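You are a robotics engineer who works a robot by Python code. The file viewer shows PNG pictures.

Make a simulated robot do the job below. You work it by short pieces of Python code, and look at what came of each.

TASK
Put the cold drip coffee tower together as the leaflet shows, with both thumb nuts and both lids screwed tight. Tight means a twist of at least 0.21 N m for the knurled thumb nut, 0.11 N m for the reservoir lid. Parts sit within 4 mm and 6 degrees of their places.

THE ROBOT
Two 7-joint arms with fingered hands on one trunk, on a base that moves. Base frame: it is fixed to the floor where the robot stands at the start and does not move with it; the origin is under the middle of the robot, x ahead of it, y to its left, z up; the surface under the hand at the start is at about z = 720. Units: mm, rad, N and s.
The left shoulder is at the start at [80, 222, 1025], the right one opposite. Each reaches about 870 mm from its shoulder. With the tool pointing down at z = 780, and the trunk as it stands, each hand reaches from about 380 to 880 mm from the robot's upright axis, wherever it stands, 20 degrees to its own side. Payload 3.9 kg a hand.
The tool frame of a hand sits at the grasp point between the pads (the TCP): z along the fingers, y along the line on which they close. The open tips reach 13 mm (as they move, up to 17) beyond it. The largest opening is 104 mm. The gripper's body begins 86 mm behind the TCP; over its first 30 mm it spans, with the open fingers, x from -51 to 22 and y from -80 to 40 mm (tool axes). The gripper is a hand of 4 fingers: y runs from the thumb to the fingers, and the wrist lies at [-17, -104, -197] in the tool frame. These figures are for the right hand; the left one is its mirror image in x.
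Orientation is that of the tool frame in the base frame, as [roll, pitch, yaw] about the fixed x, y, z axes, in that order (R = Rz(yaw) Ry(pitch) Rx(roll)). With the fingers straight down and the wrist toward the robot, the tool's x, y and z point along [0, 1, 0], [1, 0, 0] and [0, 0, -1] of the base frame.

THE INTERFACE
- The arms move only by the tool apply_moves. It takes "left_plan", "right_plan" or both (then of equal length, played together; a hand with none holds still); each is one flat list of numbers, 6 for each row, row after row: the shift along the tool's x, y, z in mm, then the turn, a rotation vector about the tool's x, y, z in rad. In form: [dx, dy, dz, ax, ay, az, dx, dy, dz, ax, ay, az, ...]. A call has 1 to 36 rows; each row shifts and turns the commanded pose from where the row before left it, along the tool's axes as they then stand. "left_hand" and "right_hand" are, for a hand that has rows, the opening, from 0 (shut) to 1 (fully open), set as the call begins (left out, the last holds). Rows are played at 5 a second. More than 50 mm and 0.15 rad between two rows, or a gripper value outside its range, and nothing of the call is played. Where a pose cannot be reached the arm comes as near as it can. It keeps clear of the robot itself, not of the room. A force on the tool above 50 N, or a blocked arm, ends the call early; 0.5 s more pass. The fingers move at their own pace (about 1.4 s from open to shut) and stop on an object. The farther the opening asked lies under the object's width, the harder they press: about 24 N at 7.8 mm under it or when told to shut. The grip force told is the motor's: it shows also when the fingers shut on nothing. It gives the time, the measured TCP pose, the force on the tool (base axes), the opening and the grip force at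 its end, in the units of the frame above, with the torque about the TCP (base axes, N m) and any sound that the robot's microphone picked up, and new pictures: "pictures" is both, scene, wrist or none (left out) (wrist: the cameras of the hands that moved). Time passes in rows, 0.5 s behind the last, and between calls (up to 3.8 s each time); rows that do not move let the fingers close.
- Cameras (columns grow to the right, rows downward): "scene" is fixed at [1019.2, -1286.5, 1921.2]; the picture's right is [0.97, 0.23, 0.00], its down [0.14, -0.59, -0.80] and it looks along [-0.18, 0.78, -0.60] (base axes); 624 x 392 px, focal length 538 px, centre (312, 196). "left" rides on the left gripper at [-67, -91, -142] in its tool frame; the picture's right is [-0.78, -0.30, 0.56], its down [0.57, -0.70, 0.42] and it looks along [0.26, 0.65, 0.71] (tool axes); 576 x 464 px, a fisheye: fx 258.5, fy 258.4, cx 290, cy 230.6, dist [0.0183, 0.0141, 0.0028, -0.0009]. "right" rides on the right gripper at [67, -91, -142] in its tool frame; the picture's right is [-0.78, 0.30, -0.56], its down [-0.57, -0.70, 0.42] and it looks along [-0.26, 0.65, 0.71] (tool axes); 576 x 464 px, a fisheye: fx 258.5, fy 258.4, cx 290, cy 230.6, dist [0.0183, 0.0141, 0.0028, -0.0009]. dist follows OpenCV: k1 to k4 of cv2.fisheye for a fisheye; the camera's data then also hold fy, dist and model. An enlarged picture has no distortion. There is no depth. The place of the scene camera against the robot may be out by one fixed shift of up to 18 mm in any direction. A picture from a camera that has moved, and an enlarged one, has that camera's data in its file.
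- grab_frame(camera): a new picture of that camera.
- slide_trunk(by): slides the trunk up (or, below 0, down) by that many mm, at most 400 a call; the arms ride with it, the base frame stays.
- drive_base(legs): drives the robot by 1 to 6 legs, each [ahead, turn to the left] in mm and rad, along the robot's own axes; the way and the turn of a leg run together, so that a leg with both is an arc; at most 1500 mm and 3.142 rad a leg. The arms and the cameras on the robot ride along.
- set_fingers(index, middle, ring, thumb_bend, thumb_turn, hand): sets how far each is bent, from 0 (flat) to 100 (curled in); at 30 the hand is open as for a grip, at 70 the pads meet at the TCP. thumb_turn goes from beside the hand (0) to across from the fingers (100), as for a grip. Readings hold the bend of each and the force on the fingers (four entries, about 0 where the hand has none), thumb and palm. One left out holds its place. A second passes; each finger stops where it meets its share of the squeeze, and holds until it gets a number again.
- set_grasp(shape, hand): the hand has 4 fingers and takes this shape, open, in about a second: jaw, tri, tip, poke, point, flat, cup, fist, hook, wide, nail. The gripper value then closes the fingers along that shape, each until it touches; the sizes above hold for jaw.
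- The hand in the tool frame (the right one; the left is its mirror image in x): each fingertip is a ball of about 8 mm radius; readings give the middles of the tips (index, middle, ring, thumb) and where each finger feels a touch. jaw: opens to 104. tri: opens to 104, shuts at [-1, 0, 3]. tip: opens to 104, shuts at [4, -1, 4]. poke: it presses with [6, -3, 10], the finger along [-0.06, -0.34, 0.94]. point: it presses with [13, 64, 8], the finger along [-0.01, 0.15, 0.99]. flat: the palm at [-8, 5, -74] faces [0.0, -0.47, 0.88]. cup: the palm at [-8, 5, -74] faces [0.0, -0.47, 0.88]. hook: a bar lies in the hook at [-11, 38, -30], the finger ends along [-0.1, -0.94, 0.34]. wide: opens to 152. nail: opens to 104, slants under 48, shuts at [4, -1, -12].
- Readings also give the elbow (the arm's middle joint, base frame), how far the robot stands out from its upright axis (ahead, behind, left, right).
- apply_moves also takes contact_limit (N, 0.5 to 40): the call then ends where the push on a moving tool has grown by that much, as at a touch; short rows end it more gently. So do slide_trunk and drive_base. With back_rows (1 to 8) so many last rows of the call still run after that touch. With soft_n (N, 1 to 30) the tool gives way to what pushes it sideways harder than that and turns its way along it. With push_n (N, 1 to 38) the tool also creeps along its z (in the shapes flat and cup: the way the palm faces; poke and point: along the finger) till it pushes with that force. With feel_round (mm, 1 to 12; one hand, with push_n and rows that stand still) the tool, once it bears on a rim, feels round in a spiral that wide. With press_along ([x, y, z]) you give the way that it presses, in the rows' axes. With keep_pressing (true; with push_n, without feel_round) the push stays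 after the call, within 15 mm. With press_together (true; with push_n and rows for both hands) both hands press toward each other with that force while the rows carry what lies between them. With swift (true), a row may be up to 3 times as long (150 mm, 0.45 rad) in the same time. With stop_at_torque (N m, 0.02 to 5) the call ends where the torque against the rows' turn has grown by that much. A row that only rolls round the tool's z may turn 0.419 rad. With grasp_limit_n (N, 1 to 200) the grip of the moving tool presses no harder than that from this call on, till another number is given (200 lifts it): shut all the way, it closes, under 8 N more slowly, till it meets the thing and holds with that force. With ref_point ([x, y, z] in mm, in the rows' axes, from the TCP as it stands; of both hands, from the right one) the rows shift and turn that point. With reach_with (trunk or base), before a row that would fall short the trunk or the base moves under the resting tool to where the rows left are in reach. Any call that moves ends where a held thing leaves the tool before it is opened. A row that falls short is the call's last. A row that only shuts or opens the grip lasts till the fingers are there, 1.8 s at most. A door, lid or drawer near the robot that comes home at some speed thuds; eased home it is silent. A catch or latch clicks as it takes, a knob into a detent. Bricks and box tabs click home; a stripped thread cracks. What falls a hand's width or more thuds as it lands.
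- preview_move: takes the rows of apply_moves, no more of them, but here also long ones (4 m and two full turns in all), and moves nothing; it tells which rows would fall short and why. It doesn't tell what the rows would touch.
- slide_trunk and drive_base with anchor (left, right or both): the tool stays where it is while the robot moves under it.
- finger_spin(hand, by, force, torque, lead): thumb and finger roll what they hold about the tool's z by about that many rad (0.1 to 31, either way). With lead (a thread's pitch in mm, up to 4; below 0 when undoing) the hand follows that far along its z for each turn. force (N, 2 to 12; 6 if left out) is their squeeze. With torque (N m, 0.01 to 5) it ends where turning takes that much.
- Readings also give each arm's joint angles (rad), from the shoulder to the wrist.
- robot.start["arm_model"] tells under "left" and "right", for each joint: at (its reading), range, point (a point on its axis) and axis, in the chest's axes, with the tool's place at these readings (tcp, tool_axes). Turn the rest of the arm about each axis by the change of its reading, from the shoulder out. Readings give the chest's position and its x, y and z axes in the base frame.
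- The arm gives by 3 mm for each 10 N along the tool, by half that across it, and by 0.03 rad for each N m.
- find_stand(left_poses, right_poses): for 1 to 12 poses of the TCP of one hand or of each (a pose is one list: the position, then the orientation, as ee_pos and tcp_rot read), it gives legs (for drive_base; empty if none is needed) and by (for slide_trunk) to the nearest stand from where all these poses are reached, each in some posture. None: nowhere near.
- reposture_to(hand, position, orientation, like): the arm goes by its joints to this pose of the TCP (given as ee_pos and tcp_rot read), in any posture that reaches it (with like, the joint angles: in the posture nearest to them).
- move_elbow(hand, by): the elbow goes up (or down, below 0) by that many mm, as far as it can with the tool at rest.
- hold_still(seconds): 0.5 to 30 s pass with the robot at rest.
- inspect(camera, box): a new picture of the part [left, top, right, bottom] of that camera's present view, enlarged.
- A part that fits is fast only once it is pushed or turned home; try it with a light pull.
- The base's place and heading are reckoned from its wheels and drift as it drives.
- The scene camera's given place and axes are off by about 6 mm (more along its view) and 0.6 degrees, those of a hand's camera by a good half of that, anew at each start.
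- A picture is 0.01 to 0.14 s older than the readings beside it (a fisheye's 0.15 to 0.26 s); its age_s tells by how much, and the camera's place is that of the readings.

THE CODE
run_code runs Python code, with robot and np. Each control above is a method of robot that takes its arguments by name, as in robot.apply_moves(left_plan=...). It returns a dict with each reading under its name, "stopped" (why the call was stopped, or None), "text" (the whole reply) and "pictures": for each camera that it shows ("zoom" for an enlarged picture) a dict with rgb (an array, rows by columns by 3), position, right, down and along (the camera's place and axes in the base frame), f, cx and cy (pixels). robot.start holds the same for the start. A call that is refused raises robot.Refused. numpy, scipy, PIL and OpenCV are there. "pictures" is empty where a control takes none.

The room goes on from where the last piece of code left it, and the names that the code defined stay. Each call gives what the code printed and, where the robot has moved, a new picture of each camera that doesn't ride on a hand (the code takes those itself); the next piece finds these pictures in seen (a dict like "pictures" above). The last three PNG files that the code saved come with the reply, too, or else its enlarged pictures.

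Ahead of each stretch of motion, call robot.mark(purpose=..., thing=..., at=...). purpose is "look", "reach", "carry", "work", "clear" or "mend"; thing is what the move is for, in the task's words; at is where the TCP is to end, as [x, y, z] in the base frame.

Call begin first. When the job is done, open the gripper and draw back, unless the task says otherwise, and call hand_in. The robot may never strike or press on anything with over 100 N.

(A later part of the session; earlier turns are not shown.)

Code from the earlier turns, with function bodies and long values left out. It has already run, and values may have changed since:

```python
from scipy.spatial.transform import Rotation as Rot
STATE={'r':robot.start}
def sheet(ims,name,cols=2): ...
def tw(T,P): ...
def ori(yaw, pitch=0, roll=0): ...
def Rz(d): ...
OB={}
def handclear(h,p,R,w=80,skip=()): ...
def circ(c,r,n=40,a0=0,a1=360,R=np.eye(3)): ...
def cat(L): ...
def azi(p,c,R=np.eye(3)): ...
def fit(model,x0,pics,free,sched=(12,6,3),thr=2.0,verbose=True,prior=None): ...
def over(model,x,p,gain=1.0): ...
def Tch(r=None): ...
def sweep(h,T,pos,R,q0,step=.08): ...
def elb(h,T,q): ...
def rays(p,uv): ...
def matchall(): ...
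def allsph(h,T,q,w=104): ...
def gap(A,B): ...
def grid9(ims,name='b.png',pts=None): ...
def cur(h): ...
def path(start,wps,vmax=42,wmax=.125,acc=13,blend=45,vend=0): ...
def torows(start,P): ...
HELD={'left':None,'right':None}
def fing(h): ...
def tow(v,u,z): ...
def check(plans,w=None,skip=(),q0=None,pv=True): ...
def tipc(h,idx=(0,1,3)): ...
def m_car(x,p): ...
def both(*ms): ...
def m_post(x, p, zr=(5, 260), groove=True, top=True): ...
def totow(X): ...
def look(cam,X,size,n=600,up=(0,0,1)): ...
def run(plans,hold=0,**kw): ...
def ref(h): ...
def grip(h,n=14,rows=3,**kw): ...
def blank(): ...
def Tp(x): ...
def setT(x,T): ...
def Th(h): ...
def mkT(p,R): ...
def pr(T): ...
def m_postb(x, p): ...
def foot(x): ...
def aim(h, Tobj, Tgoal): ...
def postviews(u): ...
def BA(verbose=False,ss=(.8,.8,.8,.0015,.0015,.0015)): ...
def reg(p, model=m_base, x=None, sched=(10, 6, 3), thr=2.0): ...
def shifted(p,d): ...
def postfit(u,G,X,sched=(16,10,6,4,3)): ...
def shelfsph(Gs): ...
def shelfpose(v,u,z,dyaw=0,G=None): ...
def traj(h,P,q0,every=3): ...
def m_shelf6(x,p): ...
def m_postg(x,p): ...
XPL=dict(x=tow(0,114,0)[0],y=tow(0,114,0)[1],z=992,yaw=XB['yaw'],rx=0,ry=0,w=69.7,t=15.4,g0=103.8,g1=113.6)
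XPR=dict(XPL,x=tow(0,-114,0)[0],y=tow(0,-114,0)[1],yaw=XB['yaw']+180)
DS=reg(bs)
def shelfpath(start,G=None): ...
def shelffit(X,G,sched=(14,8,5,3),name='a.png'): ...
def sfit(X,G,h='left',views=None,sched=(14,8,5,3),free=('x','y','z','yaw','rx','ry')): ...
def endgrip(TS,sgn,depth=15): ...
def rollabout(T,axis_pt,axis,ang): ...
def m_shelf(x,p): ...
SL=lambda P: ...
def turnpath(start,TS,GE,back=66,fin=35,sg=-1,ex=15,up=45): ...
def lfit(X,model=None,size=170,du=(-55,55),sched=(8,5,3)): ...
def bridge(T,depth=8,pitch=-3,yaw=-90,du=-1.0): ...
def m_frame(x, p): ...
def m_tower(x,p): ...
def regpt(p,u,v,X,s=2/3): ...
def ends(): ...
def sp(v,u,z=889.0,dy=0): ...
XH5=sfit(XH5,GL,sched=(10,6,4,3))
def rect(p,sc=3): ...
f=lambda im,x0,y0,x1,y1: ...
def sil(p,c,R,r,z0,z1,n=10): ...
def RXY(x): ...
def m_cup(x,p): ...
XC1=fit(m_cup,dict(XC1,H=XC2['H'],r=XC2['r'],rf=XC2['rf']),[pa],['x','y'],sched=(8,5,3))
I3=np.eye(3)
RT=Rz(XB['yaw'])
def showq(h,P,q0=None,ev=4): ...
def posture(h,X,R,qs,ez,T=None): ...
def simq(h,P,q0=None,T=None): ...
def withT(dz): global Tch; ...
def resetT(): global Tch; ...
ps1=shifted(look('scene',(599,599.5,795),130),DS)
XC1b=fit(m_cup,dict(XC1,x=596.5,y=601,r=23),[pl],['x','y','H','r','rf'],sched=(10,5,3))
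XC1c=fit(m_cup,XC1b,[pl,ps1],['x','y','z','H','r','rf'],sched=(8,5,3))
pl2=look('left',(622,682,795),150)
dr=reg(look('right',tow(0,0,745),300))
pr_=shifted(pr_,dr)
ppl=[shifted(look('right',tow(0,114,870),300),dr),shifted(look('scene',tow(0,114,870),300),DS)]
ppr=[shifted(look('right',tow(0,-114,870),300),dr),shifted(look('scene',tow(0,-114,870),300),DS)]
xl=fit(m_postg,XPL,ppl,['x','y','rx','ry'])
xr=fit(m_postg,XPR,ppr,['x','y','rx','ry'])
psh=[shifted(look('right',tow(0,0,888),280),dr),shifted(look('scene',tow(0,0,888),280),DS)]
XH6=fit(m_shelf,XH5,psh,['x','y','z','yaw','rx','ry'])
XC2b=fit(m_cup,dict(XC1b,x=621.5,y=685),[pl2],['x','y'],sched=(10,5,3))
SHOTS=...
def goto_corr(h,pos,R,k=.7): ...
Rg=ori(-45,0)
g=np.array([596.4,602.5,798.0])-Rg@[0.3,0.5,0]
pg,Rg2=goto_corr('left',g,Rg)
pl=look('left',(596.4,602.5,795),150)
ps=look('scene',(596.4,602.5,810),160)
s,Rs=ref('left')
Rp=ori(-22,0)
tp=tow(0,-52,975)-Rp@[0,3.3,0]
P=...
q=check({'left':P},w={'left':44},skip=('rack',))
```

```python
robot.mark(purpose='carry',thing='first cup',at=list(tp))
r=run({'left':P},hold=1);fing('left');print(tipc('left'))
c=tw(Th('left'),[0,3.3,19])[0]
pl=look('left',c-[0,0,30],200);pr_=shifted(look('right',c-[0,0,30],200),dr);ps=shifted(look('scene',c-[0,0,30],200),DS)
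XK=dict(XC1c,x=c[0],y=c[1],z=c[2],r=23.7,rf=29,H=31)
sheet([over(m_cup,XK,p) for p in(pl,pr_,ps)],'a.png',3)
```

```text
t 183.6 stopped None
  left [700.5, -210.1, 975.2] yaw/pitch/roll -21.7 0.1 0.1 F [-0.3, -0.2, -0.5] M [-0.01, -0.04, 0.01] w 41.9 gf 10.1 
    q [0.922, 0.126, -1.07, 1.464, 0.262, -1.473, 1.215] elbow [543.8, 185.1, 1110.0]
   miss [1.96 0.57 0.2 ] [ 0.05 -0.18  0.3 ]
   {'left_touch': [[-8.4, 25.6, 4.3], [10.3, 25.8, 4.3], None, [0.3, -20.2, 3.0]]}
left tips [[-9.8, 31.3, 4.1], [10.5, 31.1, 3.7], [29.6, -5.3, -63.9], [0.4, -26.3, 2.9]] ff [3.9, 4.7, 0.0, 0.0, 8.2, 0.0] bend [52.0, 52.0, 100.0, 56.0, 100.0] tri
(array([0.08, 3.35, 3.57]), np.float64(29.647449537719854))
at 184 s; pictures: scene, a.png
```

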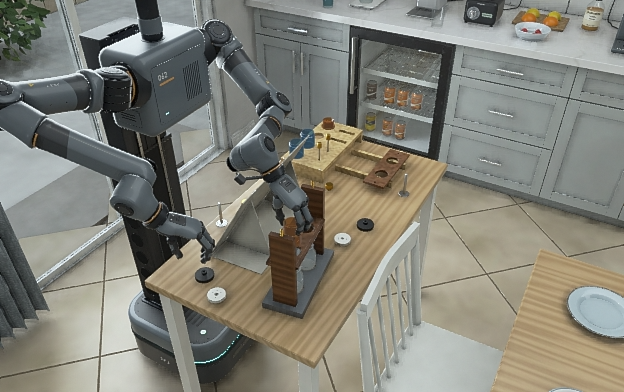

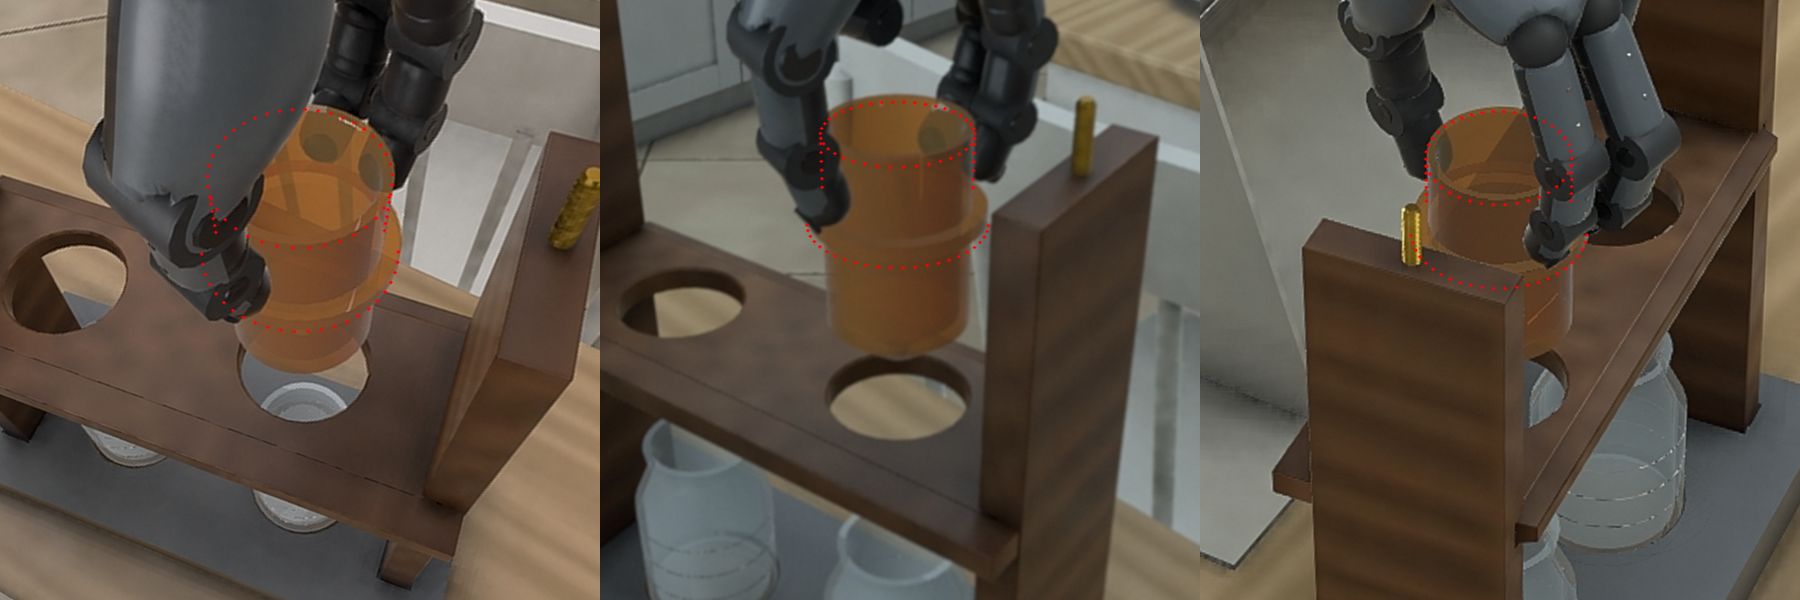

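```python
def m_cup2(x,p):
    R=RXY(x);c=np.array([x['x'],x['y'],x['z']]);a=azi(p,c,R)
    L=[circ(c+R@[0,0,x['H']],x['r'],24,a+80,a+280,R=R),circ(c+R@[0,0,x['H']],x['r'],16,a-70,a+70,R=R),circ(c,x['rf'],24,a-85,a+85,R=R)]+sil(p,c,R,x['r'],12,x['H']-2,6)
    L+=sil(p,c,R,x['r'],-x['L']+4,-14,10)
    return cat(L)
def m_hole(x,p):
    c=np.array([x['x'],x['y'],x['z']]);a=azi(p,c);return cat([circ(c,x['r'],36,a-100,a+100)])
def regshelf(cam,X=None,size=280,model=m_shelf,x=None):
    p=look(cam,tow(0,0,888) if X is None else X,size);return reg(p,model,x or XH6)
dl=regshelf('left');dr=regshelf('right');ds=regshelf('scene');print(dl,dr,ds)
pics=[shifted(look(cn,c-[0,0,15],170),d) for cn,d in(('left',dl),('right',dr),('scene',ds))]
XK=fit(m_cup2,dict(XK,z=c[2]+2,L=36),pics,['x','y','z','rx','ry'],sched=(10,6,3));print(totow([XK['x'],XK['y'],XK['z']]),tw(np.linalg.inv(Th('left')),[XK['x'],XK['y'],XK['z']]))
h0=tow(0,-52,888.7)
for p in pics[:2]:
    xh=fit(m_hole,dict(x=h0[0],y=h0[1],z=888.7,r=25),[p],['x','y','r']);print(totow([xh['x'],xh['y'],0]))
sheet([over(both(lambda x,p:m_cup2(XK,p),lambda x,p:m_hole(xh,p)),XK,p) for p in pics],'a.png',3)
```

```text
[2.12 2.17 0.  ] [0.02 0.27 0.  ] [-2.4  -0.31  0.  ]
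{'x': 701.79, 'y': -211.54, 'z': 959.45, 'rx': 0.53, 'ry': 0.15} n [26, 71, 60] med 1.08
[  0.14 -51.61 959.45] [[-0.89  1.69 15.75]]
{'x': 702.46, 'y': -211.62, 'r': 24.22} n [36] med 0.14
[  0.81 -51.6    0.  ]
{'x': 701.86, 'y': -211.24, 'r': 25.53} n [36] med 0.19
[  0.16 -51.3    0.  ]
Traceback (most recent call last):
  File "code130", line 16, in <module>
    sheet([over(both(lambda x,p:m_cup2(XK,p),lambda x,p:m_hole(xh,p)),XK,p) for p in pics],'a.png',3)
           ~~~~^^^^^^^^^^^^^^^^^^^^^^^^^^^^^^^^^^^^^^^^^^^^^^^^^^^^^^^^^^^^
  File "code20", line 43, in over
    for u,v in proj(q,model(x,q)[0]):
                      ~~~~~^^^^^
  File "code38", line 14, in <lambda>
    def both(*ms): return lambda x,p:cat([m(xx if xx else x,p) for m,xx in ms])
                                                                   ^^^^
TypeError: cannot unpack non-iterable function object
at 184 s; pictures: 666_zoom.png, 667_zoom.png, 668_zoom.png
```

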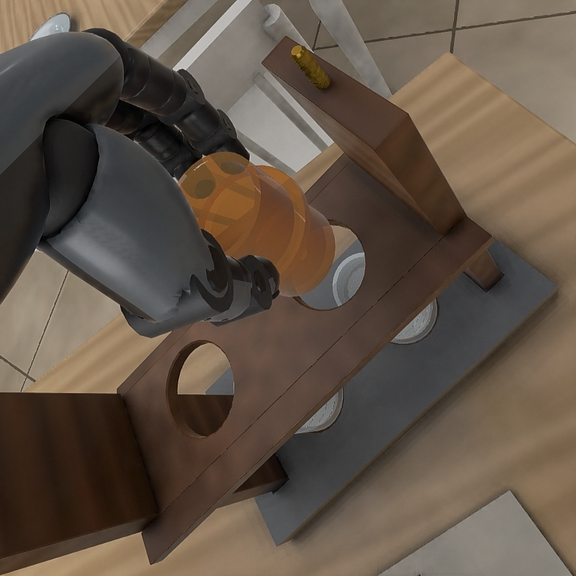

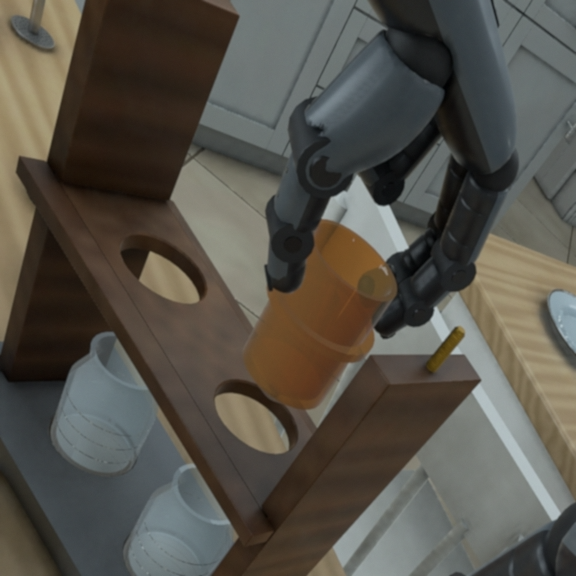

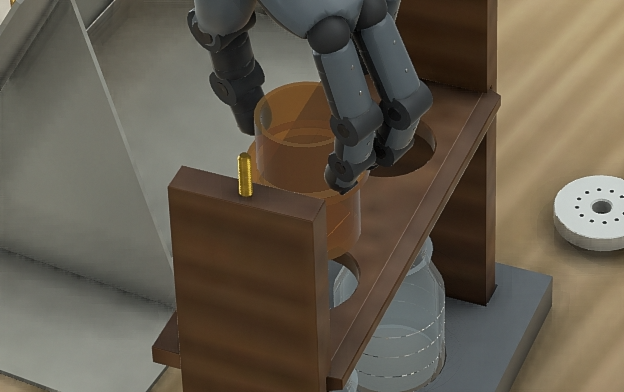

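```python
def reg3(p,model,x,pz=3.,sched=(10,6,3)):
    y=fit(model,dict(x),[p],['x','y','z'],sched=sched,verbose=False,prior={'z':pz/3});return np.array([x[k]-y[k] for k in'xyz'])
dl=reg3(look('left',tow(0,0,888),280),m_shelf,XH6,30);print(dl)
pics=[shifted(look(cn,c-[0,0,15],170),d) for cn,d in(('left',dl),('right',dr),('scene',DS))]
XK=fit(m_cup2,XK,pics[1:],['x','y','z','rx','ry'],sched=(6,3));print(totow([XK['x'],XK['y'],XK['z']]),tw(np.linalg.inv(Th('left')),[XK['x'],XK['y'],XK['z']]))
XK2=fit(m_cup2,XK,pics[:1],['x','y'],sched=(6,3),thr=1);print(totow([XK2['x'],XK2['y'],XK2['z']]))
sheet([over(both((m_cup2,XK),(m_hole,xh)),XK,p) for p in pics],'a.png',3)
```

```text
[ 2.4   2.21 -0.76]
{'x': 702.11, 'y': -211.15, 'z': 959.32, 'rx': -0.25, 'ry': 0.32} n [69, 39] med 0.63
[  0.4  -51.19 959.32] [[-0.42  1.85 15.88]]
{'x': 703.91, 'y': -209.78} n [59] med 0.58
[  2.   -49.58 959.32]
at 184 s; pictures: a.png
```

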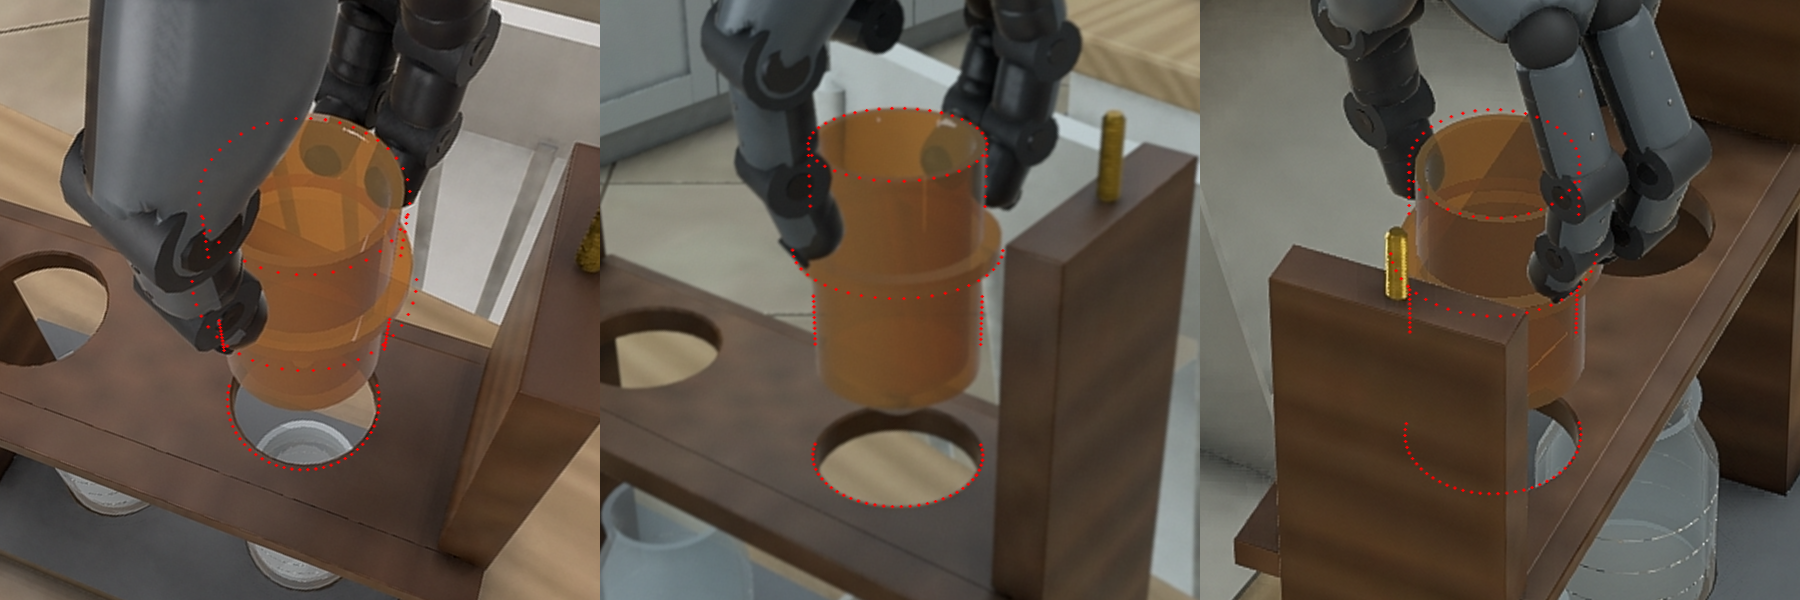

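```python
XK=fit(m_cup2,dict(XK2,z=958,rx=0,ry=0),pics,['x','y','z','rx','ry'],sched=(5,3),thr=1);print(totow([XK['x'],XK['y'],XK['z']]),tw(np.linalg.inv(Th('left')),[XK['x'],XK['y'],XK['z']]))
sheet([over(both((m_cup2,XK),(m_hole,xh)),XK,p) for p in pics],'a.png',3)
```

```text
{'x': 704.25, 'y': -209.96, 'z': 958.21, 'rx': 0.24, 'ry': -0.03} n [54, 78, 63] med 1.03
[  2.36 -49.71 958.21] [[ 1.49  3.39 17.  ]]
at 184 s; pictures: a.png
```

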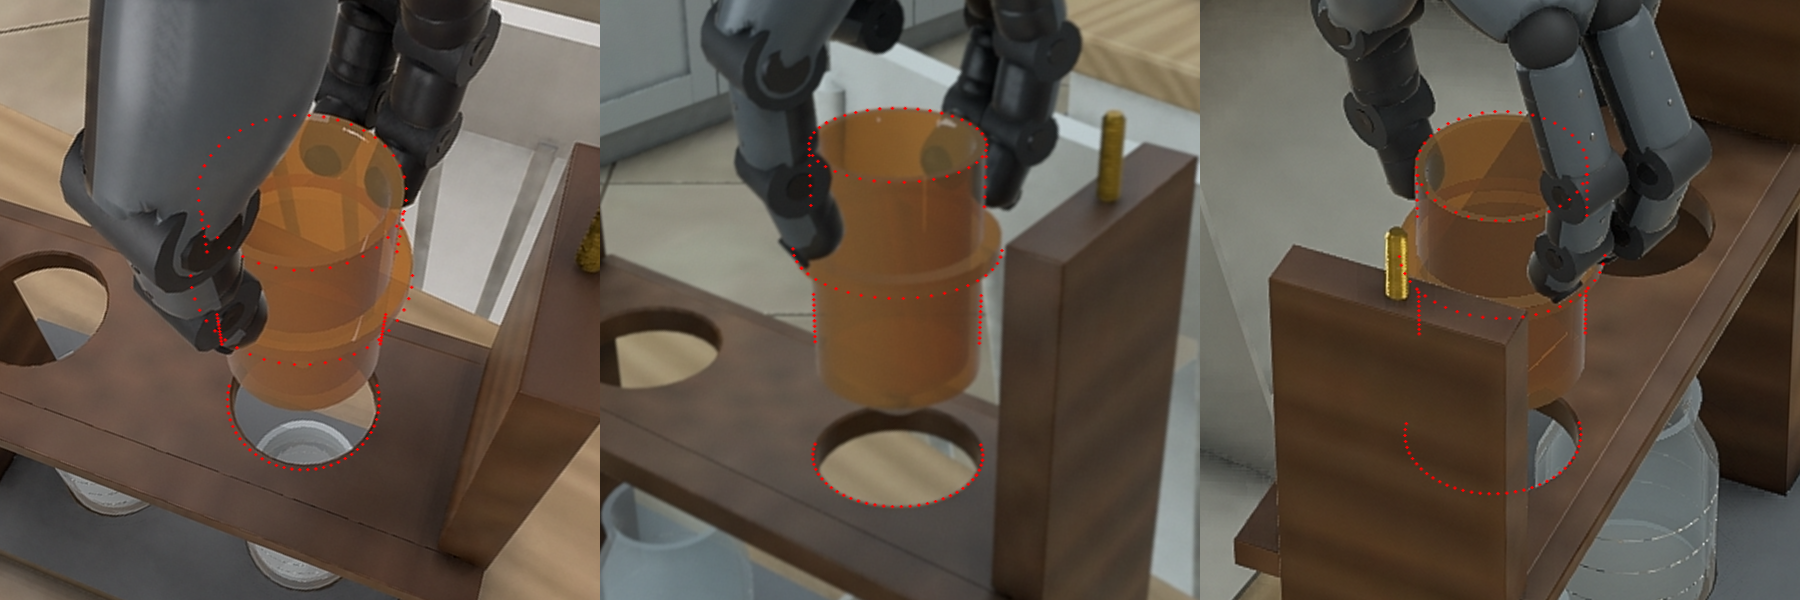

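```python
s,Rs=ref('left');d=RT@[-1.9,-1.7,0]
P=path((s,Rs),[(s+d+[0,0,-20],None,10),(s+d+[0,0,-72],None)],vmax=8,acc=5)
robot.mark(purpose='carry',thing='first cup',at=list(s+d+[0,0,-70]))
r=run({'left':P},contact_limit=3.0);fing('left')
c=tow(0,-52,895)
pics=[shifted(look(cn,c,150),d_) for cn,d_ in(('left',dl),('right',dr),('scene',DS))]
XK=dict(XK,x=h0[0],y=h0[1],z=888.7,rx=0,ry=0)
sheet([over(m_cup,XK,p) for p in pics],'a.png',3)
```

```text
t 187.3 stopped stopped in row 11 (left hand): the force on the tool changed by as much as was asked; the commanded pose now lies on the row's line, as far along as the tool got
  left [697.8, -212.6, 908.0] yaw/pitch/roll -21.8 0.2 0.1 F [0.4, -0.1, 0.1] M [0.04, 0.03, 0.02] w 41.9 gf 9.8 
    q [0.852, 0.093, -1.147, 1.337, 0.192, -1.33, 1.258] elbow [528.8, 183.4, 1091.9]
   {'left_touch': [[-7.7, 25.4, 4.1], [10.2, 26.6, 3.9], None, [1.1, -20.1, 2.7]], 'stopped in row 11 (left hand)': "the force on the tool changed by as much as was asked; the commanded pose now lies on the row's line, as far along as the tool got"}
left tips [[-9.8, 31.3, 4.1], [10.5, 31.1, 3.7], [29.6, -5.3, -63.9], [0.4, -26.3, 2.9]] ff [4.1, 4.9, 0.1, 0.1, 8.4, 0.1] bend [52.0, 52.0, 100.0, 56.0, 100.0] tri
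at 187 s; pictures: scene, a.png
```

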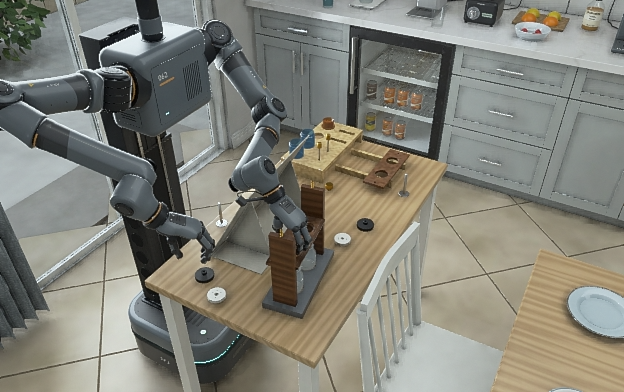

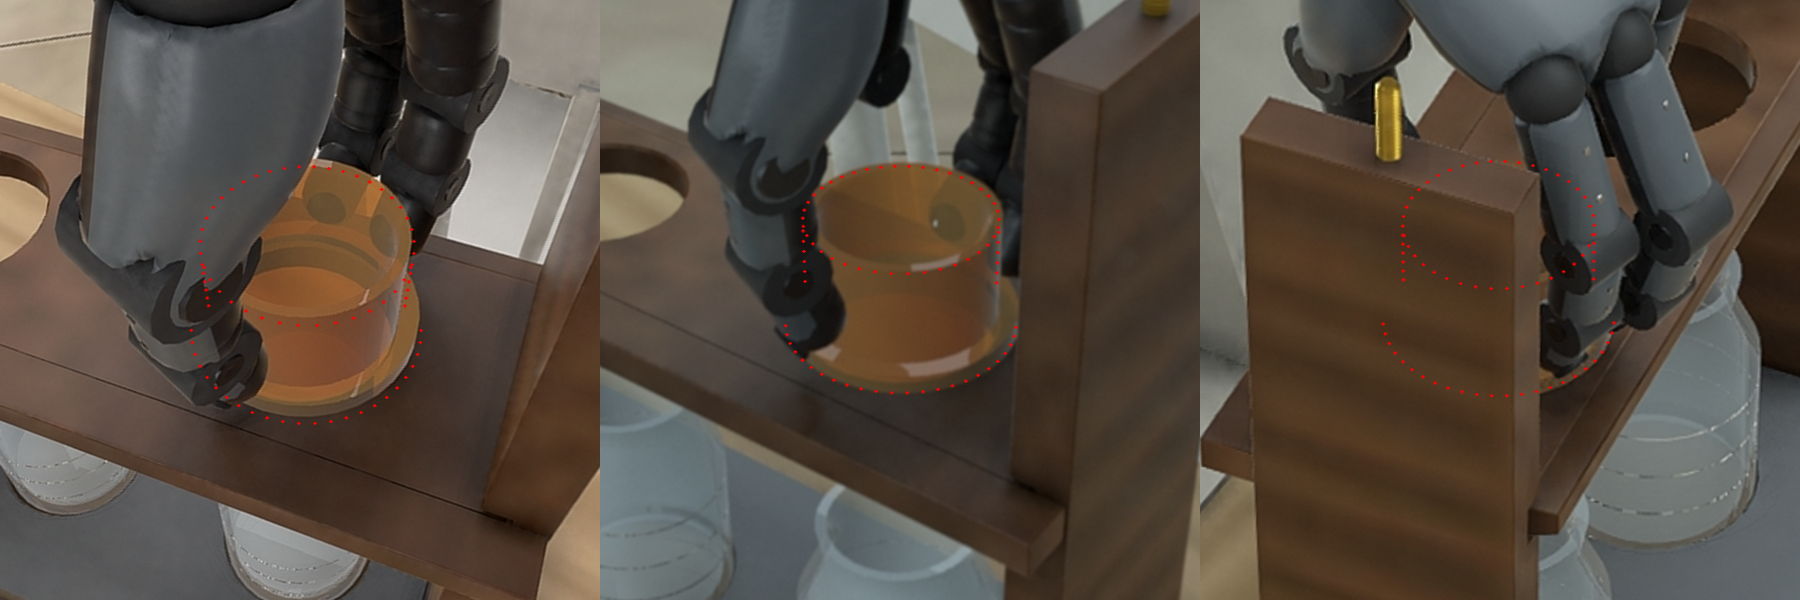

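```python
OB['cupR']=(tow(0,-52,904),RT,(24,24,16));HELD['left']=None
s,Rs=cur('left');Rg=ori(-42,0);g=np.array([620.8,683.9,798.0])-Rg@[0.3,2,0]+[.7,-.5,0]
P=[(s,Rs)]*2+path((s,Rs),[(s+[0,0,70],None,30),(tow(120,20,985),ori(-32,0),70),((810,200,950),ori(-45,0),120),((730,600,915),ori(-45,0),80),(g+[0,0,70],Rg,35),(g,Rg)],acc=11)
q=check({'left':P},w={'left':67},skip=('rack','cup2','cupR','shelf'));showq('left',P,None,6)
```

```text
rows 34 {('left', 'hand'): (21, 'postR', 38, 'row 1'), ('left', 'arm'): (66, 'sheet', 11, 'row 1')} between arms 111
   left end q [-0.41  1.13  0.21  0.95  2.08 -1.09 -1.58] elbow [ 337.  548. 1166.] limit margin 0.50
   every row is in reach
     6 [ 731. -199.  980.] [ 0.93  0.17 -1.02  1.45  0.31 -1.41  1.11] [ 554.  192. 1116.]
     12 [821.   1. 970.] [ 0.68  0.71 -0.79  1.76  0.63 -1.15  0.61] [ 553.  365. 1119.]
     18 [799. 248. 946.] [ 0.15  1.32 -0.44  1.99  1.16 -0.78  0.11] [ 448.  528. 1200.]
     24 [752. 491. 925.] [-0.52  1.51  0.14  1.67  2.02 -0.72 -0.85] [ 368.  566. 1266.]
     30 [628. 678. 864.] [-0.64  1.24  0.35  1.18  2.15 -1.06 -1.45] [ 312.  564. 1212.]
     34 [620. 685. 798.] [-0.41  1.13  0.21  0.95  2.08 -1.09 -1.58] [ 337.  548. 1166.]
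at 187 s; pictures: scene
```

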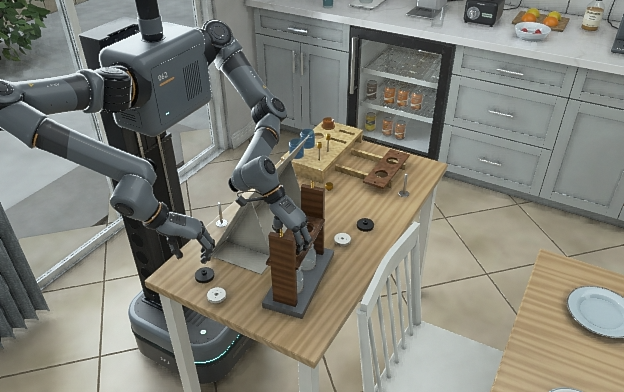

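```python
P=[(s,Rs)]*2+path((s,Rs),[(s+[0,0,70],None,30),(tow(120,20,975),ori(-32,4),70),((810,200,915),ori(-40,12),120),((730,600,900),ori(-42,5),80),(g+[0,0,75],Rg,35),(g,Rg)],acc=11)
q=check({'left':P},w={'left':67},skip=('rack','cup2','cupR','shelf'),pv=False);showq('left',P,None,6)
robot.mark(purpose='reach',thing='second cup',at=list(g))
r=run({'left':P},hold=1,left_hand=0.66)
pl=look('left',(620.8,683.9,795),150);x_=fit(m_cup,XC2b,[pl],['x','y'],sched=(10,5,3));print(tw(np.linalg.inv(Th('left')),[x_['x'],x_['y'],779]))
sheet([over(m_cup,x_,pl),look('scene',(620.8,683.9,810),160)],'a.png')
```

```text
rows 34 {('left', 'hand'): (19, 'postL', 45, 'row 10'), ('left', 'arm'): (66, 'sheet', 11, 'row 1')} between arms 111
   left end q [ 0.27  1.52 -1.87  0.94  0.78  1.02  0.65] elbow [ 428.  546. 1237.] limit margin 0.50
     6 [ 732. -198.  977.] [ 0.92  0.18 -1.03  1.45  0.29 -1.39  1.12] [ 554.  195. 1114.]
     12 [821.  -0. 949.] [ 0.6   0.75 -0.86  1.79  0.44 -0.98  0.75] [ 537.  382. 1109.]
     18 [799. 245. 915.] [ 0.11  1.41 -0.65  1.98  0.78 -0.35  0.5 ] [ 437.  538. 1217.]
     24 [752. 490. 904.] [ 0.61  1.85 -1.66  1.64  0.53  0.51  0.86] [ 427.  543. 1337.]
     30 [626. 680. 865.] [ 0.34  1.75 -1.85  1.17  0.67  0.98  0.69] [ 419.  551. 1303.]
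     34 [620. 685. 798.] [ 0.27  1.52 -1.87  0.94  0.78  1.02  0.65] [ 428.  546. 1237.]
t 196.1 stopped None
  left [620.2, 685.6, 796.4] yaw/pitch/roll -42.4 0.1 -0.3 F [0.3, -0.5, 0.2] M [0.02, -0.01, 0.0] w 67.7 gf 0.0 
    q [0.349, 1.501, -2.009, 0.927, 0.852, 1.045, 0.63] elbow [436.1, 542.1, 1233.7]
   miss [ 0.39  1.08 -1.6 ] [-0.32  0.16 -0.39]
{'x': 622.53, 'y': 683.27} n [32] med 1.22
[[-0.05  3.26 17.41]]
at 196 s; pictures: scene, a.png
```

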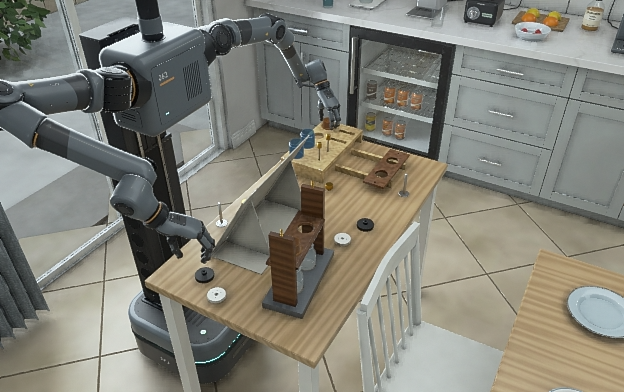

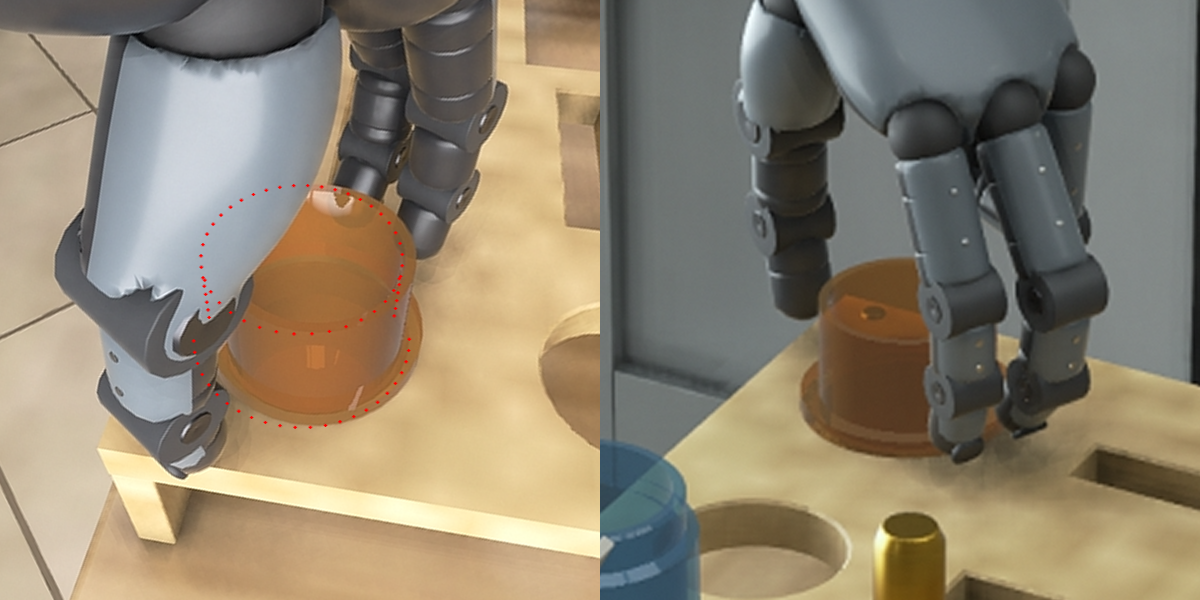

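```python
r=grip('left',10,4);print(tipc('left'))
OB.pop('cup2');HELD['left']=[[0,3,z,r_] for z,r_ in((0,24),(17,29),(35,24),(42,22))]
s,Rs=ref('left');Rp=ori(-38,0);tp=tow(0,52,962)-Rp@np.r_[tipc('left')[0][:2],0]
for pit,z2 in((12,915),(6,930),(0,940),(18,915)):
    P=path((s,Rs),[(s+[0,0,85],None,35),((730,600,915),ori(-42,pit*.4),80),((815,220,z2),ori(-40,pit),120),(tow(120,55,965),ori(-38,pit/3),60),(tp,Rp)],acc=10)
    print(pit);q=check({'left':P},w={'left':44},skip=('rack',),pv=False);showq('left',P,None,6)
check({'left':path(P[-1],[(tp-[0,0,55],None)])},w={'left':66},skip=('shelf','carL'),q0=q)
```

```text
t 198.6 stopped None
  left [620.4, 685.3, 796.6] yaw/pitch/roll -42.3 0.1 -0.2 F [0.9, -1.2, -0.2] M [0.01, -0.02, 0.01] w 43.0 gf 9.4 
    q [0.349, 1.503, -2.007, 0.93, 0.852, 1.044, 0.628] elbow [436.3, 541.9, 1233.1]
   miss [ 0.59  0.78 -1.4 ] [-0.23  0.09 -0.27]
   {'left_mean force': [0.57, -0.74, -0.07], 'left_touch': [[-8.1, 26.3, 4.1], [7.1, 31.3, 11.4], None, [0.8, -18.9, 2.8]]}
left tips [[-10.1, 32.6, 4.2], [10.8, 33.3, 4.1], [29.9, -7.2, -60.3], [0.1, -25.4, 2.7]] ff [3.8, 5.5, 0.0, 0.1, 7.3, 0.0] bend [52.0, 50.0, 100.0, 56.0, 100.0] tri
(array([1.3 , 4.71, 3.67]), np.float64(30.13095862781725))
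12
rows 30 {('left', 'hand'): (24, 'postL', 45, 'row 26'), ('left', 'arm'): (86, 'sheet', 14, 'row 18'), ('left', 'held'): (9, 'shelf', 3, 'row 30')} between arms 257
   left end q [ 0.75  0.51 -1.03  1.85  0.41 -1.3   0.93] elbow [ 557.  306. 1103.] limit margin 0.55
     6 [692. 628. 904.] [ 0.62  1.84 -1.92  1.3   0.54  0.87  0.83] [ 423.  547. 1331.]
     12 [775. 400. 915.] [ 0.81  1.83 -1.72  1.85  0.69  0.25  0.74] [ 437.  540. 1339.]
     18 [818. 157. 925.] [ 0.32  1.19 -0.75  1.95  0.64 -0.58  0.6 ] [ 477.  500. 1167.]
     24 [830. -87. 960.] [ 0.83  0.55 -0.96  1.56  0.52 -1.03  0.75] [ 573.  305. 1125.]
     30 [ 711. -107.  962.] [ 0.75  0.51 -1.03  1.85  0.41 -1.3   0.93] [ 557.  306. 1103.]
6
rows 30 {('left', 'hand'): (25, 'postL', 45, 'row 26'), ('left', 'arm'): (102, 'postL', 15, 'row 25'), ('left', 'held'): (9, 'shelf', 3, 'row 30')} between arms 257
   left end q [ 1.67  0.72 -2.    1.9   0.68 -0.76  1.71] elbow [ 623.  271. 1339.] limit margin 0.52
     6 [691. 628. 904.] [ 0.63  1.84 -1.92  1.31  0.5   0.85  0.86] [ 423.  547. 1333.]
     12 [775. 401. 923.] [ 0.86  1.84 -1.75  1.79  0.28  0.26  1.16] [ 438.  539. 1341.]
     18 [817. 158. 937.] [ 1.36  1.4  -2.02  1.9   0.28 -0.25  1.47] [ 548.  466. 1323.]
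     24 [830. -87. 961.] [ 1.64  0.71 -2.04  1.58  0.82 -0.5   1.48] [ 624.  271. 1331.]
     30 [ 711. -107.  962.] [ 1.67  0.72 -2.    1.9   0.68 -0.76  1.71] [ 623.  271. 1339.]
0
rows 30 {('left', 'hand'): (26, 'postL', 46, 'row 26'), ('left', 'arm'): (107, 'postL', 15, 'row 28'), ('left', 'held'): (9, 'shelf', 3, 'row 30'), ('left', 'ik'): (0, 'row 28')} between arms 257
   left end q [ 2.13  0.42 -2.53  1.84  0.42 -0.36  2.47] elbow [ 572.  170. 1438.] limit margin 0.03
     6 [691. 628. 904.] [ 0.64  1.85 -1.92  1.31  0.46  0.83  0.9 ] [ 423.  546. 1334.]
     12 [774. 401. 928.] [ 0.93  1.83 -1.78  1.72 -0.13  0.31  1.57] [ 442.  537. 1342.]
     18 [817. 159. 945.] [ 1.75  1.25 -2.41  1.65 -0.91  0.09  2.9 ] [ 573.  416. 1378.]
     24 [830. -87. 962.] [ 1.99  0.43 -2.54  1.36 -0.19  0.04  2.97] [ 593.  180. 1401.]
     30 [ 711. -107.  962.] [ 2.13  0.42 -2.53  1.84  0.42 -0.36  2.47] [ 572.  170. 1438.]
18
rows 30 {('left', 'hand'): (24, 'postL', 45, 'row 25'), ('left', 'arm'): (70, 'sheet', 15, 'row 18'), ('left', 'held'): (9, 'shelf', 3, 'row 30'), ('left', 'ik'): (0, 'row 30')} between arms 177
   left end q [ 2.52 -0.27 -2.54  1.82  2.83  0.29  0.77] elbow [ 413.   17. 1431.] limit margin 0.03
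     6 [692. 628. 904.] [ 0.61  1.83 -1.92  1.3   0.58  0.89  0.8 ] [ 424.  547. 1329.]
     12 [775. 400. 915.] [ 0.78  1.84 -1.71  1.88  0.93  0.31  0.5 ] [ 436.  540. 1339.]
     18 [818. 157. 925.] [ 1.76  1.21 -2.35  1.91  2.83  0.36 -0.83] [ 578.  406. 1379.]
     24 [830. -87. 960.] [ 2.24  0.01 -2.54  1.58  2.83  0.28  0.35] [ 510.   69. 1422.]
     30 [ 711. -107.  962.] [ 2.52 -0.27 -2.54  1.82  2.83  0.29  0.77] [ 413.   17. 1431.]
rows 5 {('left', 'hand'): (-8, 'postL', 4, 'row 5'), ('left', 'arm'): (60, 'sheet', 15, 'row 5'), ('left', 'held'): (25, 'postL', 1, 'row 1'), ('left', 'ik'): (0, 'row 5')} between arms 154
   left end q [ 2.42 -0.37 -2.54  1.74  2.83  0.37  0.8 ] elbow [ 416.    3. 1394.] limit margin 0.03
at 199 s; pictures: scene
```

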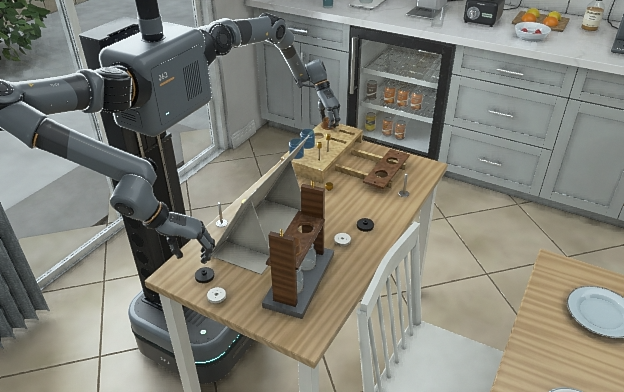

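```python
def mkP(pit,z2,yw=-40): return path((s,Rs),[(s+[0,0,85],None,35),((730,600,915),ori(-42,pit*.4),80),((815,220,z2),ori(yw,pit),120),(tow(120,55,965),ori(-38,pit/3),60),(tp,Rp)],acc=10)
q00=np.array(STATE['r']['left_joint angles']);S=sweep('left',Tch(),s,Rs,q00);i0=int(np.argmin([np.abs(q-q00).max() for q in S]))
for z2 in(900,930):
  for pit in(6,8,10,12,14,16):
    P=mkP(pit,z2);o=[]
    for di in(-2,0,2):
        Q,em=simq('left',P,S[i0+di]);ez=[elb('left',Tch(),q)[2] for q in Q];o.append('J6 %.2f ez %d min %d dq %.2f'%(Q[-1][5],ez[-1],min(ez),np.abs(np.diff(Q,axis=0)).max()))
    print(z2,pit,' | '.join(o))
```

```text
900 6 J6 -1.08 ez 1209 min 1209 dq 0.18 | J6 -1.02 ez 1236 min 1236 dq 0.12 | J6 -0.94 ez 1270 min 1247 dq 0.12
900 8 J6 -1.20 ez 1149 min 1149 dq 0.40 | J6 -1.18 ez 1163 min 1163 dq 0.26 | J6 -1.13 ez 1184 min 1184 dq 0.14
900 10 J6 -1.27 ez 1116 min 1116 dq 0.60 | J6 -1.27 ez 1118 min 1118 dq 0.48 | J6 -1.25 ez 1127 min 1127 dq 0.33
900 12 J6 -1.31 ez 1094 min 1094 dq 0.79 | J6 -1.31 ez 1095 min 1095 dq 0.65 | J6 -1.31 ez 1096 min 1096 dq 0.54
900 14 J6 0.29 ez 1431 min 1249 dq 0.93 | J6 0.29 ez 1431 min 1248 dq 1.00 | J6 -1.34 ez 1077 min 1077 dq 0.71
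900 16 J6 0.29 ez 1431 min 1249 dq 0.81 | J6 0.29 ez 1431 min 1248 dq 0.89 | J6 0.29 ez 1431 min 1247 dq 0.95
930 6 J6 -0.87 ez 1299 min 1249 dq 0.12 | J6 -0.76 ez 1339 min 1248 dq 0.12 | J6 -0.62 ez 1381 min 1247 dq 0.18
930 8 J6 -1.09 ez 1203 min 1203 dq 0.19 | J6 -1.04 ez 1227 min 1227 dq 0.12 | J6 -0.97 ez 1258 min 1247 dq 0.12
930 10 J6 -1.22 ez 1142 min 1142 dq 0.48 | J6 -1.20 ez 1150 min 1150 dq 0.34 | J6 -1.18 ez 1164 min 1164 dq 0.20
930 12 J6 -1.28 ez 1109 min 1109 dq 0.77 | J6 -1.28 ez 1111 min 1111 dq 0.62 | J6 -1.27 ez 1114 min 1114 dq 0.47
930 14 J6 0.29 ez 1431 min 1249 dq 1.07 | J6 -1.32 ez 1088 min 1088 dq 0.86 | J6 -1.32 ez 1088 min 1088 dq 0.72
930 16 J6 0.29 ez 1431 min 1249 dq 0.97 | J6 0.29 ez 1431 min 1248 dq 1.02 | J6 0.29 ez 1431 min 1247 dq 1.07
at 199 s; pictures: none, as the robot has not moved
```

```python
P=mkP(7.5,900);q=check({'left':P},w={'left':44},skip=('rack',),pv=False)
check({'left':path(P[-1],[(tp-[0,0,56],None)])},w={'left':66},skip=('shelf','carL'),q0=q)
robot.mark(purpose='carry',thing='second cup',at=list(tp))
r=run({'left':P},hold=1);fing('left');print(tipc('left'))
c=tw(Th('left'),np.r_[tipc('left')[0][:2],17])[0]
dl=regshelf('left');print(dl)
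pics=[shifted(look(cn,c-[0,0,15],170),d) for cn,d in(('left',dl),('right',dr),('scene',DS))]
XK=fit(m_cup2,dict(XK,x=c[0]+1,y=c[1]+1,z=c[2]+1,rx=0,ry=0),pics,['x','y','z','rx','ry'],sched=(8,5,3),thr=1);print(totow([XK['x'],XK['y'],XK['z']]),tw(np.linalg.inv(Th('left')),[XK['x'],XK['y'],XK['z']]))
h0=tow(0,52,888.7)
for p in pics:
    xh=fit(m_hole,dict(x=h0[0],y=h0[1],z=888.7,r=25),[p],['x','y','r']);print(totow([xh['x'],xh['y'],0]))
xh=dict(x=h0[0],y=h0[1],z=888.7,r=25)
sheet([over(both((m_cup2,XK),(m_hole,xh)),XK,p) for p in pics],'a.png',3)
```

```text
rows 30 {('left', 'hand'): (25, 'postL', 45, 'row 26'), ('left', 'arm'): (87, 'sheet', 15, 'row 17'), ('left', 'held'): (9, 'shelf', 3, 'row 30')} between arms 257
   left end q [ 1.03  0.69 -1.32  1.88  0.55 -1.14  1.19] elbow [ 600.  318. 1179.] limit margin 0.56
rows 5 {('left', 'hand'): (-9, 'postL', 4, 'row 5'), ('left', 'arm'): (60, 'postL', 15, 'row 5'), ('left', 'held'): (25, 'postL', 1, 'row 1')} between arms 249
   left end q [ 0.96  0.64 -1.38  1.78  0.45 -1.05  1.21] elbow [ 589.  313. 1155.] limit margin 0.64
t 205.3 stopped None
  left [710.3, -105.5, 962.4] yaw/pitch/roll -38.0 -0.3 -0.2 F [0.2, 0.4, -0.2] M [0.01, 0.01, -0.01] w 41.0 gf 9.9 
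    q [1.049, 0.702, -1.347, 1.887, 0.567, -1.126, 1.21] elbow [602.1, 315.9, 1187.8]
   miss [-0.87  1.49  0.4 ] [-0.02  0.35  0.02]
   {'left_touch': [[-8.7, 25.9, 4.0], [10.2, 27.0, 5.0], None, [1.8, -19.0, 3.2]]}
left tips [[-9.9, 30.7, 4.0], [10.4, 32.2, 4.0], [30.3, -3.9, -64.1], [0.9, -24.1, 2.9]] ff [3.6, 5.0, 0.0, 0.0, 7.8, 0.0] bend [52.0, 51.0, 100.0, 57.0, 100.0] tri
(array([2.23, 4.63, 3.63]), np.float64(28.757612337809025))
[ 0.48 -1.47  0.  ]
{'x': 714.38, 'y': -107.19, 'z': 945.01, 'rx': -1.37, 'ry': 1.47} n [47, 86, 73] med 1.02
[ -1.51  53.48 945.01] [[ 1.25  4.34 17.37]]
{'x': 717.88, 'y': -109.24, 'r': 24.62} n [36] med 0.14
[ 2.24 51.93  0.  ]
{'x': 715.91, 'y': -108.3, 'r': 25.14} n [35] med 0.27
[ 0.16 52.59  0.  ]
{'x': 716.16, 'y': -109.3, 'r': 24.68} n [36] med 0.19
[ 0.55 51.63  0.  ]
at 205 s; pictures: scene, a.png
```

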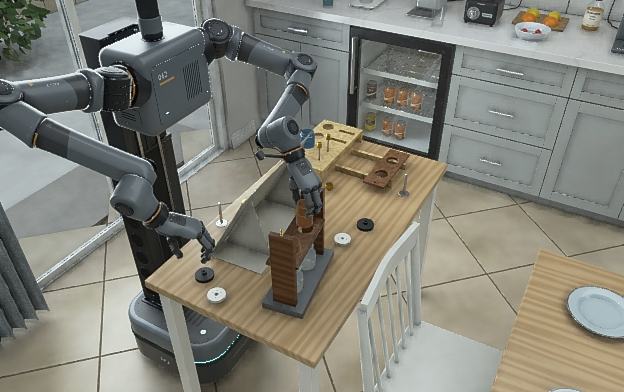

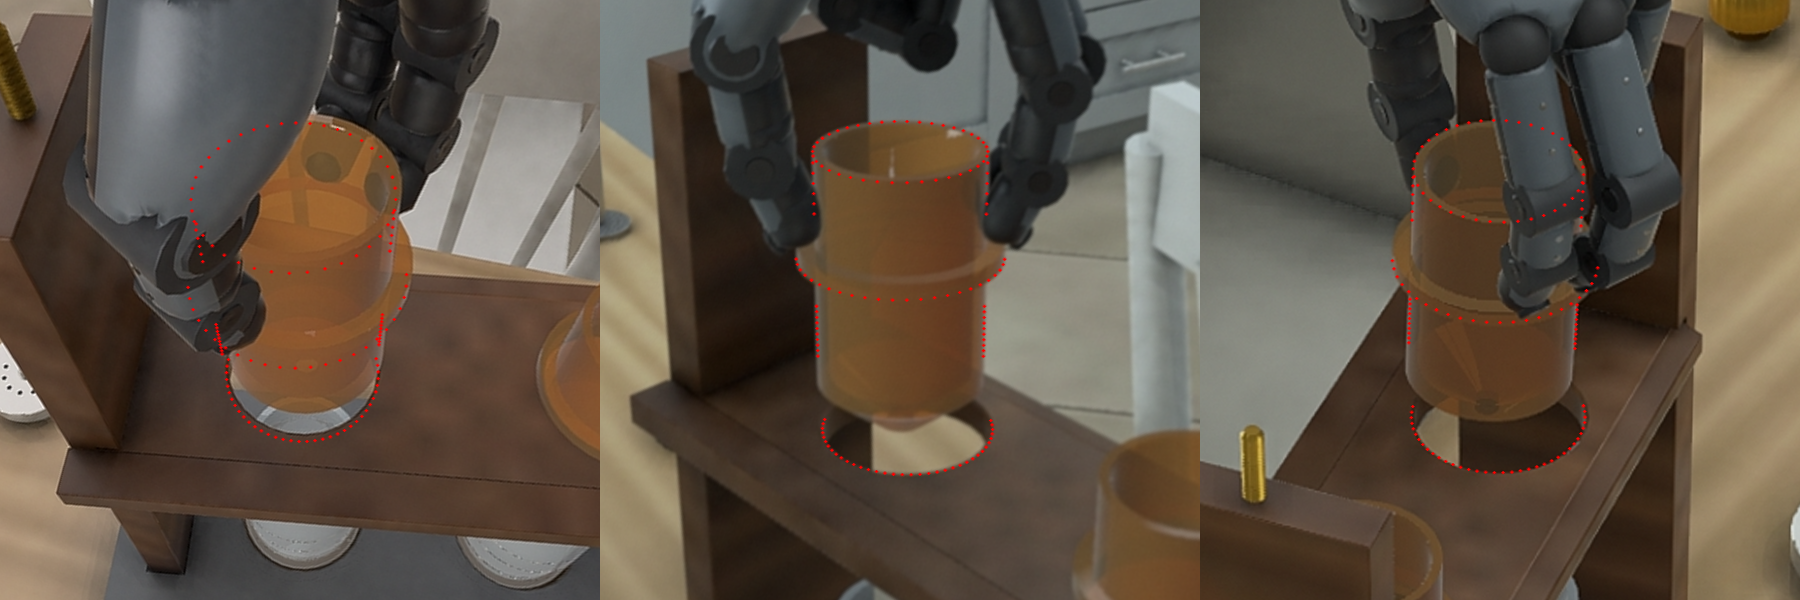

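```python
for k,u in(('L',114),('R',-114)):
    OB['post'+k]=(tow(0,u,860),RT,(35,8,132.5));OB['stud'+k]=(tow(0,u,1003),RT,(3,3,10.5))
for yaw in(-8,-15,-22,-30,-38):
    R_=ori(yaw,0);print(yaw,handclear('left',tow(0,52,906)-R_@[1.2,4.3,0],R_,66,skip=('shelf','carL')))
```

```text
-8 (9, 'postL', 8)
-15 (9, 'postL', 6)
-22 (8, 'postL', 6)
-30 (7, 'postL', 5)
-38 (5, 'postL', 5)
at 205 s; pictures: none, as the robot has not moved
```

```python
def Tobj(x): return mkT([x['x'],x['y'],x['z']],RXY(x))
To=Tobj(dict(XK,rx=XK['rx']*.8,ry=XK['ry']*.8))
p1,R1=aim('left',To,mkT(tow(0.4,52.1,932),Rz(18)));p2=p1-[0,0,46]
P=path(ref('left'),[(p1,R1,6),(p2,R1)],vmax=9,wmax=.09,acc=5)
check({'left':P},w={'left':42},skip=('shelf','carL'),pv=False)
robot.mark(purpose='carry',thing='second cup',at=list(p2+[0,0,2.5]))
r=run({'left':P},contact_limit=3.0);fing('left')
c=tow(0,52,895)
pics=[shifted(look(cn,c,150),d_) for cn,d_ in(('left',regshelf('left')),('right',dr),('scene',DS))]
XK=dict(XK,x=h0[0],y=h0[1],z=888.7,rx=0,ry=0);x_=fit(m_cup,XK,pics[1:],['x','y','z','rx','ry'],sched=(5,3),thr=1);print(totow([x_['x'],x_['y'],x_['z']]))
sheet([over(m_cup,XK,p) for p in pics],'a.png',3)
```

```text
rows 10 {('left', 'hand'): (11, 'postL', 6, 'row 10'), ('left', 'arm'): (77, 'sheet', 15, 'row 10'), ('left', 'held'): (25, 'postL', 1, 'row 1')} between arms 206
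   left end q [ 0.99  0.53 -1.42  1.72  0.39 -1.29  1.52] elbow [ 589.  282. 1151.] limit margin 0.64
t 208.6 stopped stopped in row 10 (left hand): the force on the tool changed by as much as was asked; the commanded pose now lies on the row's line, as far along as the tool got
  left [711.2, -108.9, 906.3] yaw/pitch/roll -20.1 0.1 1.3 F [-0.1, 0.6, -0.2] M [0.0, -0.01, 0.0] w 41.0 gf 10.0 
    q [1.0, 0.545, -1.421, 1.731, 0.403, -1.29, 1.524] elbow [590.9, 282.7, 1153.4]
   {'left_touch': [[-7.8, 26.4, 3.8], [10.0, 26.7, 6.7], None, [1.1, -18.7, 2.7]], 'stopped in row 10 (left hand)': "the force on the tool changed by as much as was asked; the commanded pose now lies on the row's line, as far along as the tool got"}
left tips [[-9.9, 30.7, 4.0], [10.4, 32.2, 4.0], [30.3, -3.9, -64.1], [-0.2, -25.7, 2.5]] ff [3.5, 5.7, 0.0, 0.0, 7.8, 0.0] bend [52.0, 51.0, 100.0, 57.0, 100.0] tri
{'x': 716.02, 'y': -109.17, 'z': 889.32, 'rx': 0.48, 'ry': 0.48} n [56, 62] med 0.9
[  0.39  51.75 889.32]
at 209 s; pictures: scene, a.png
```

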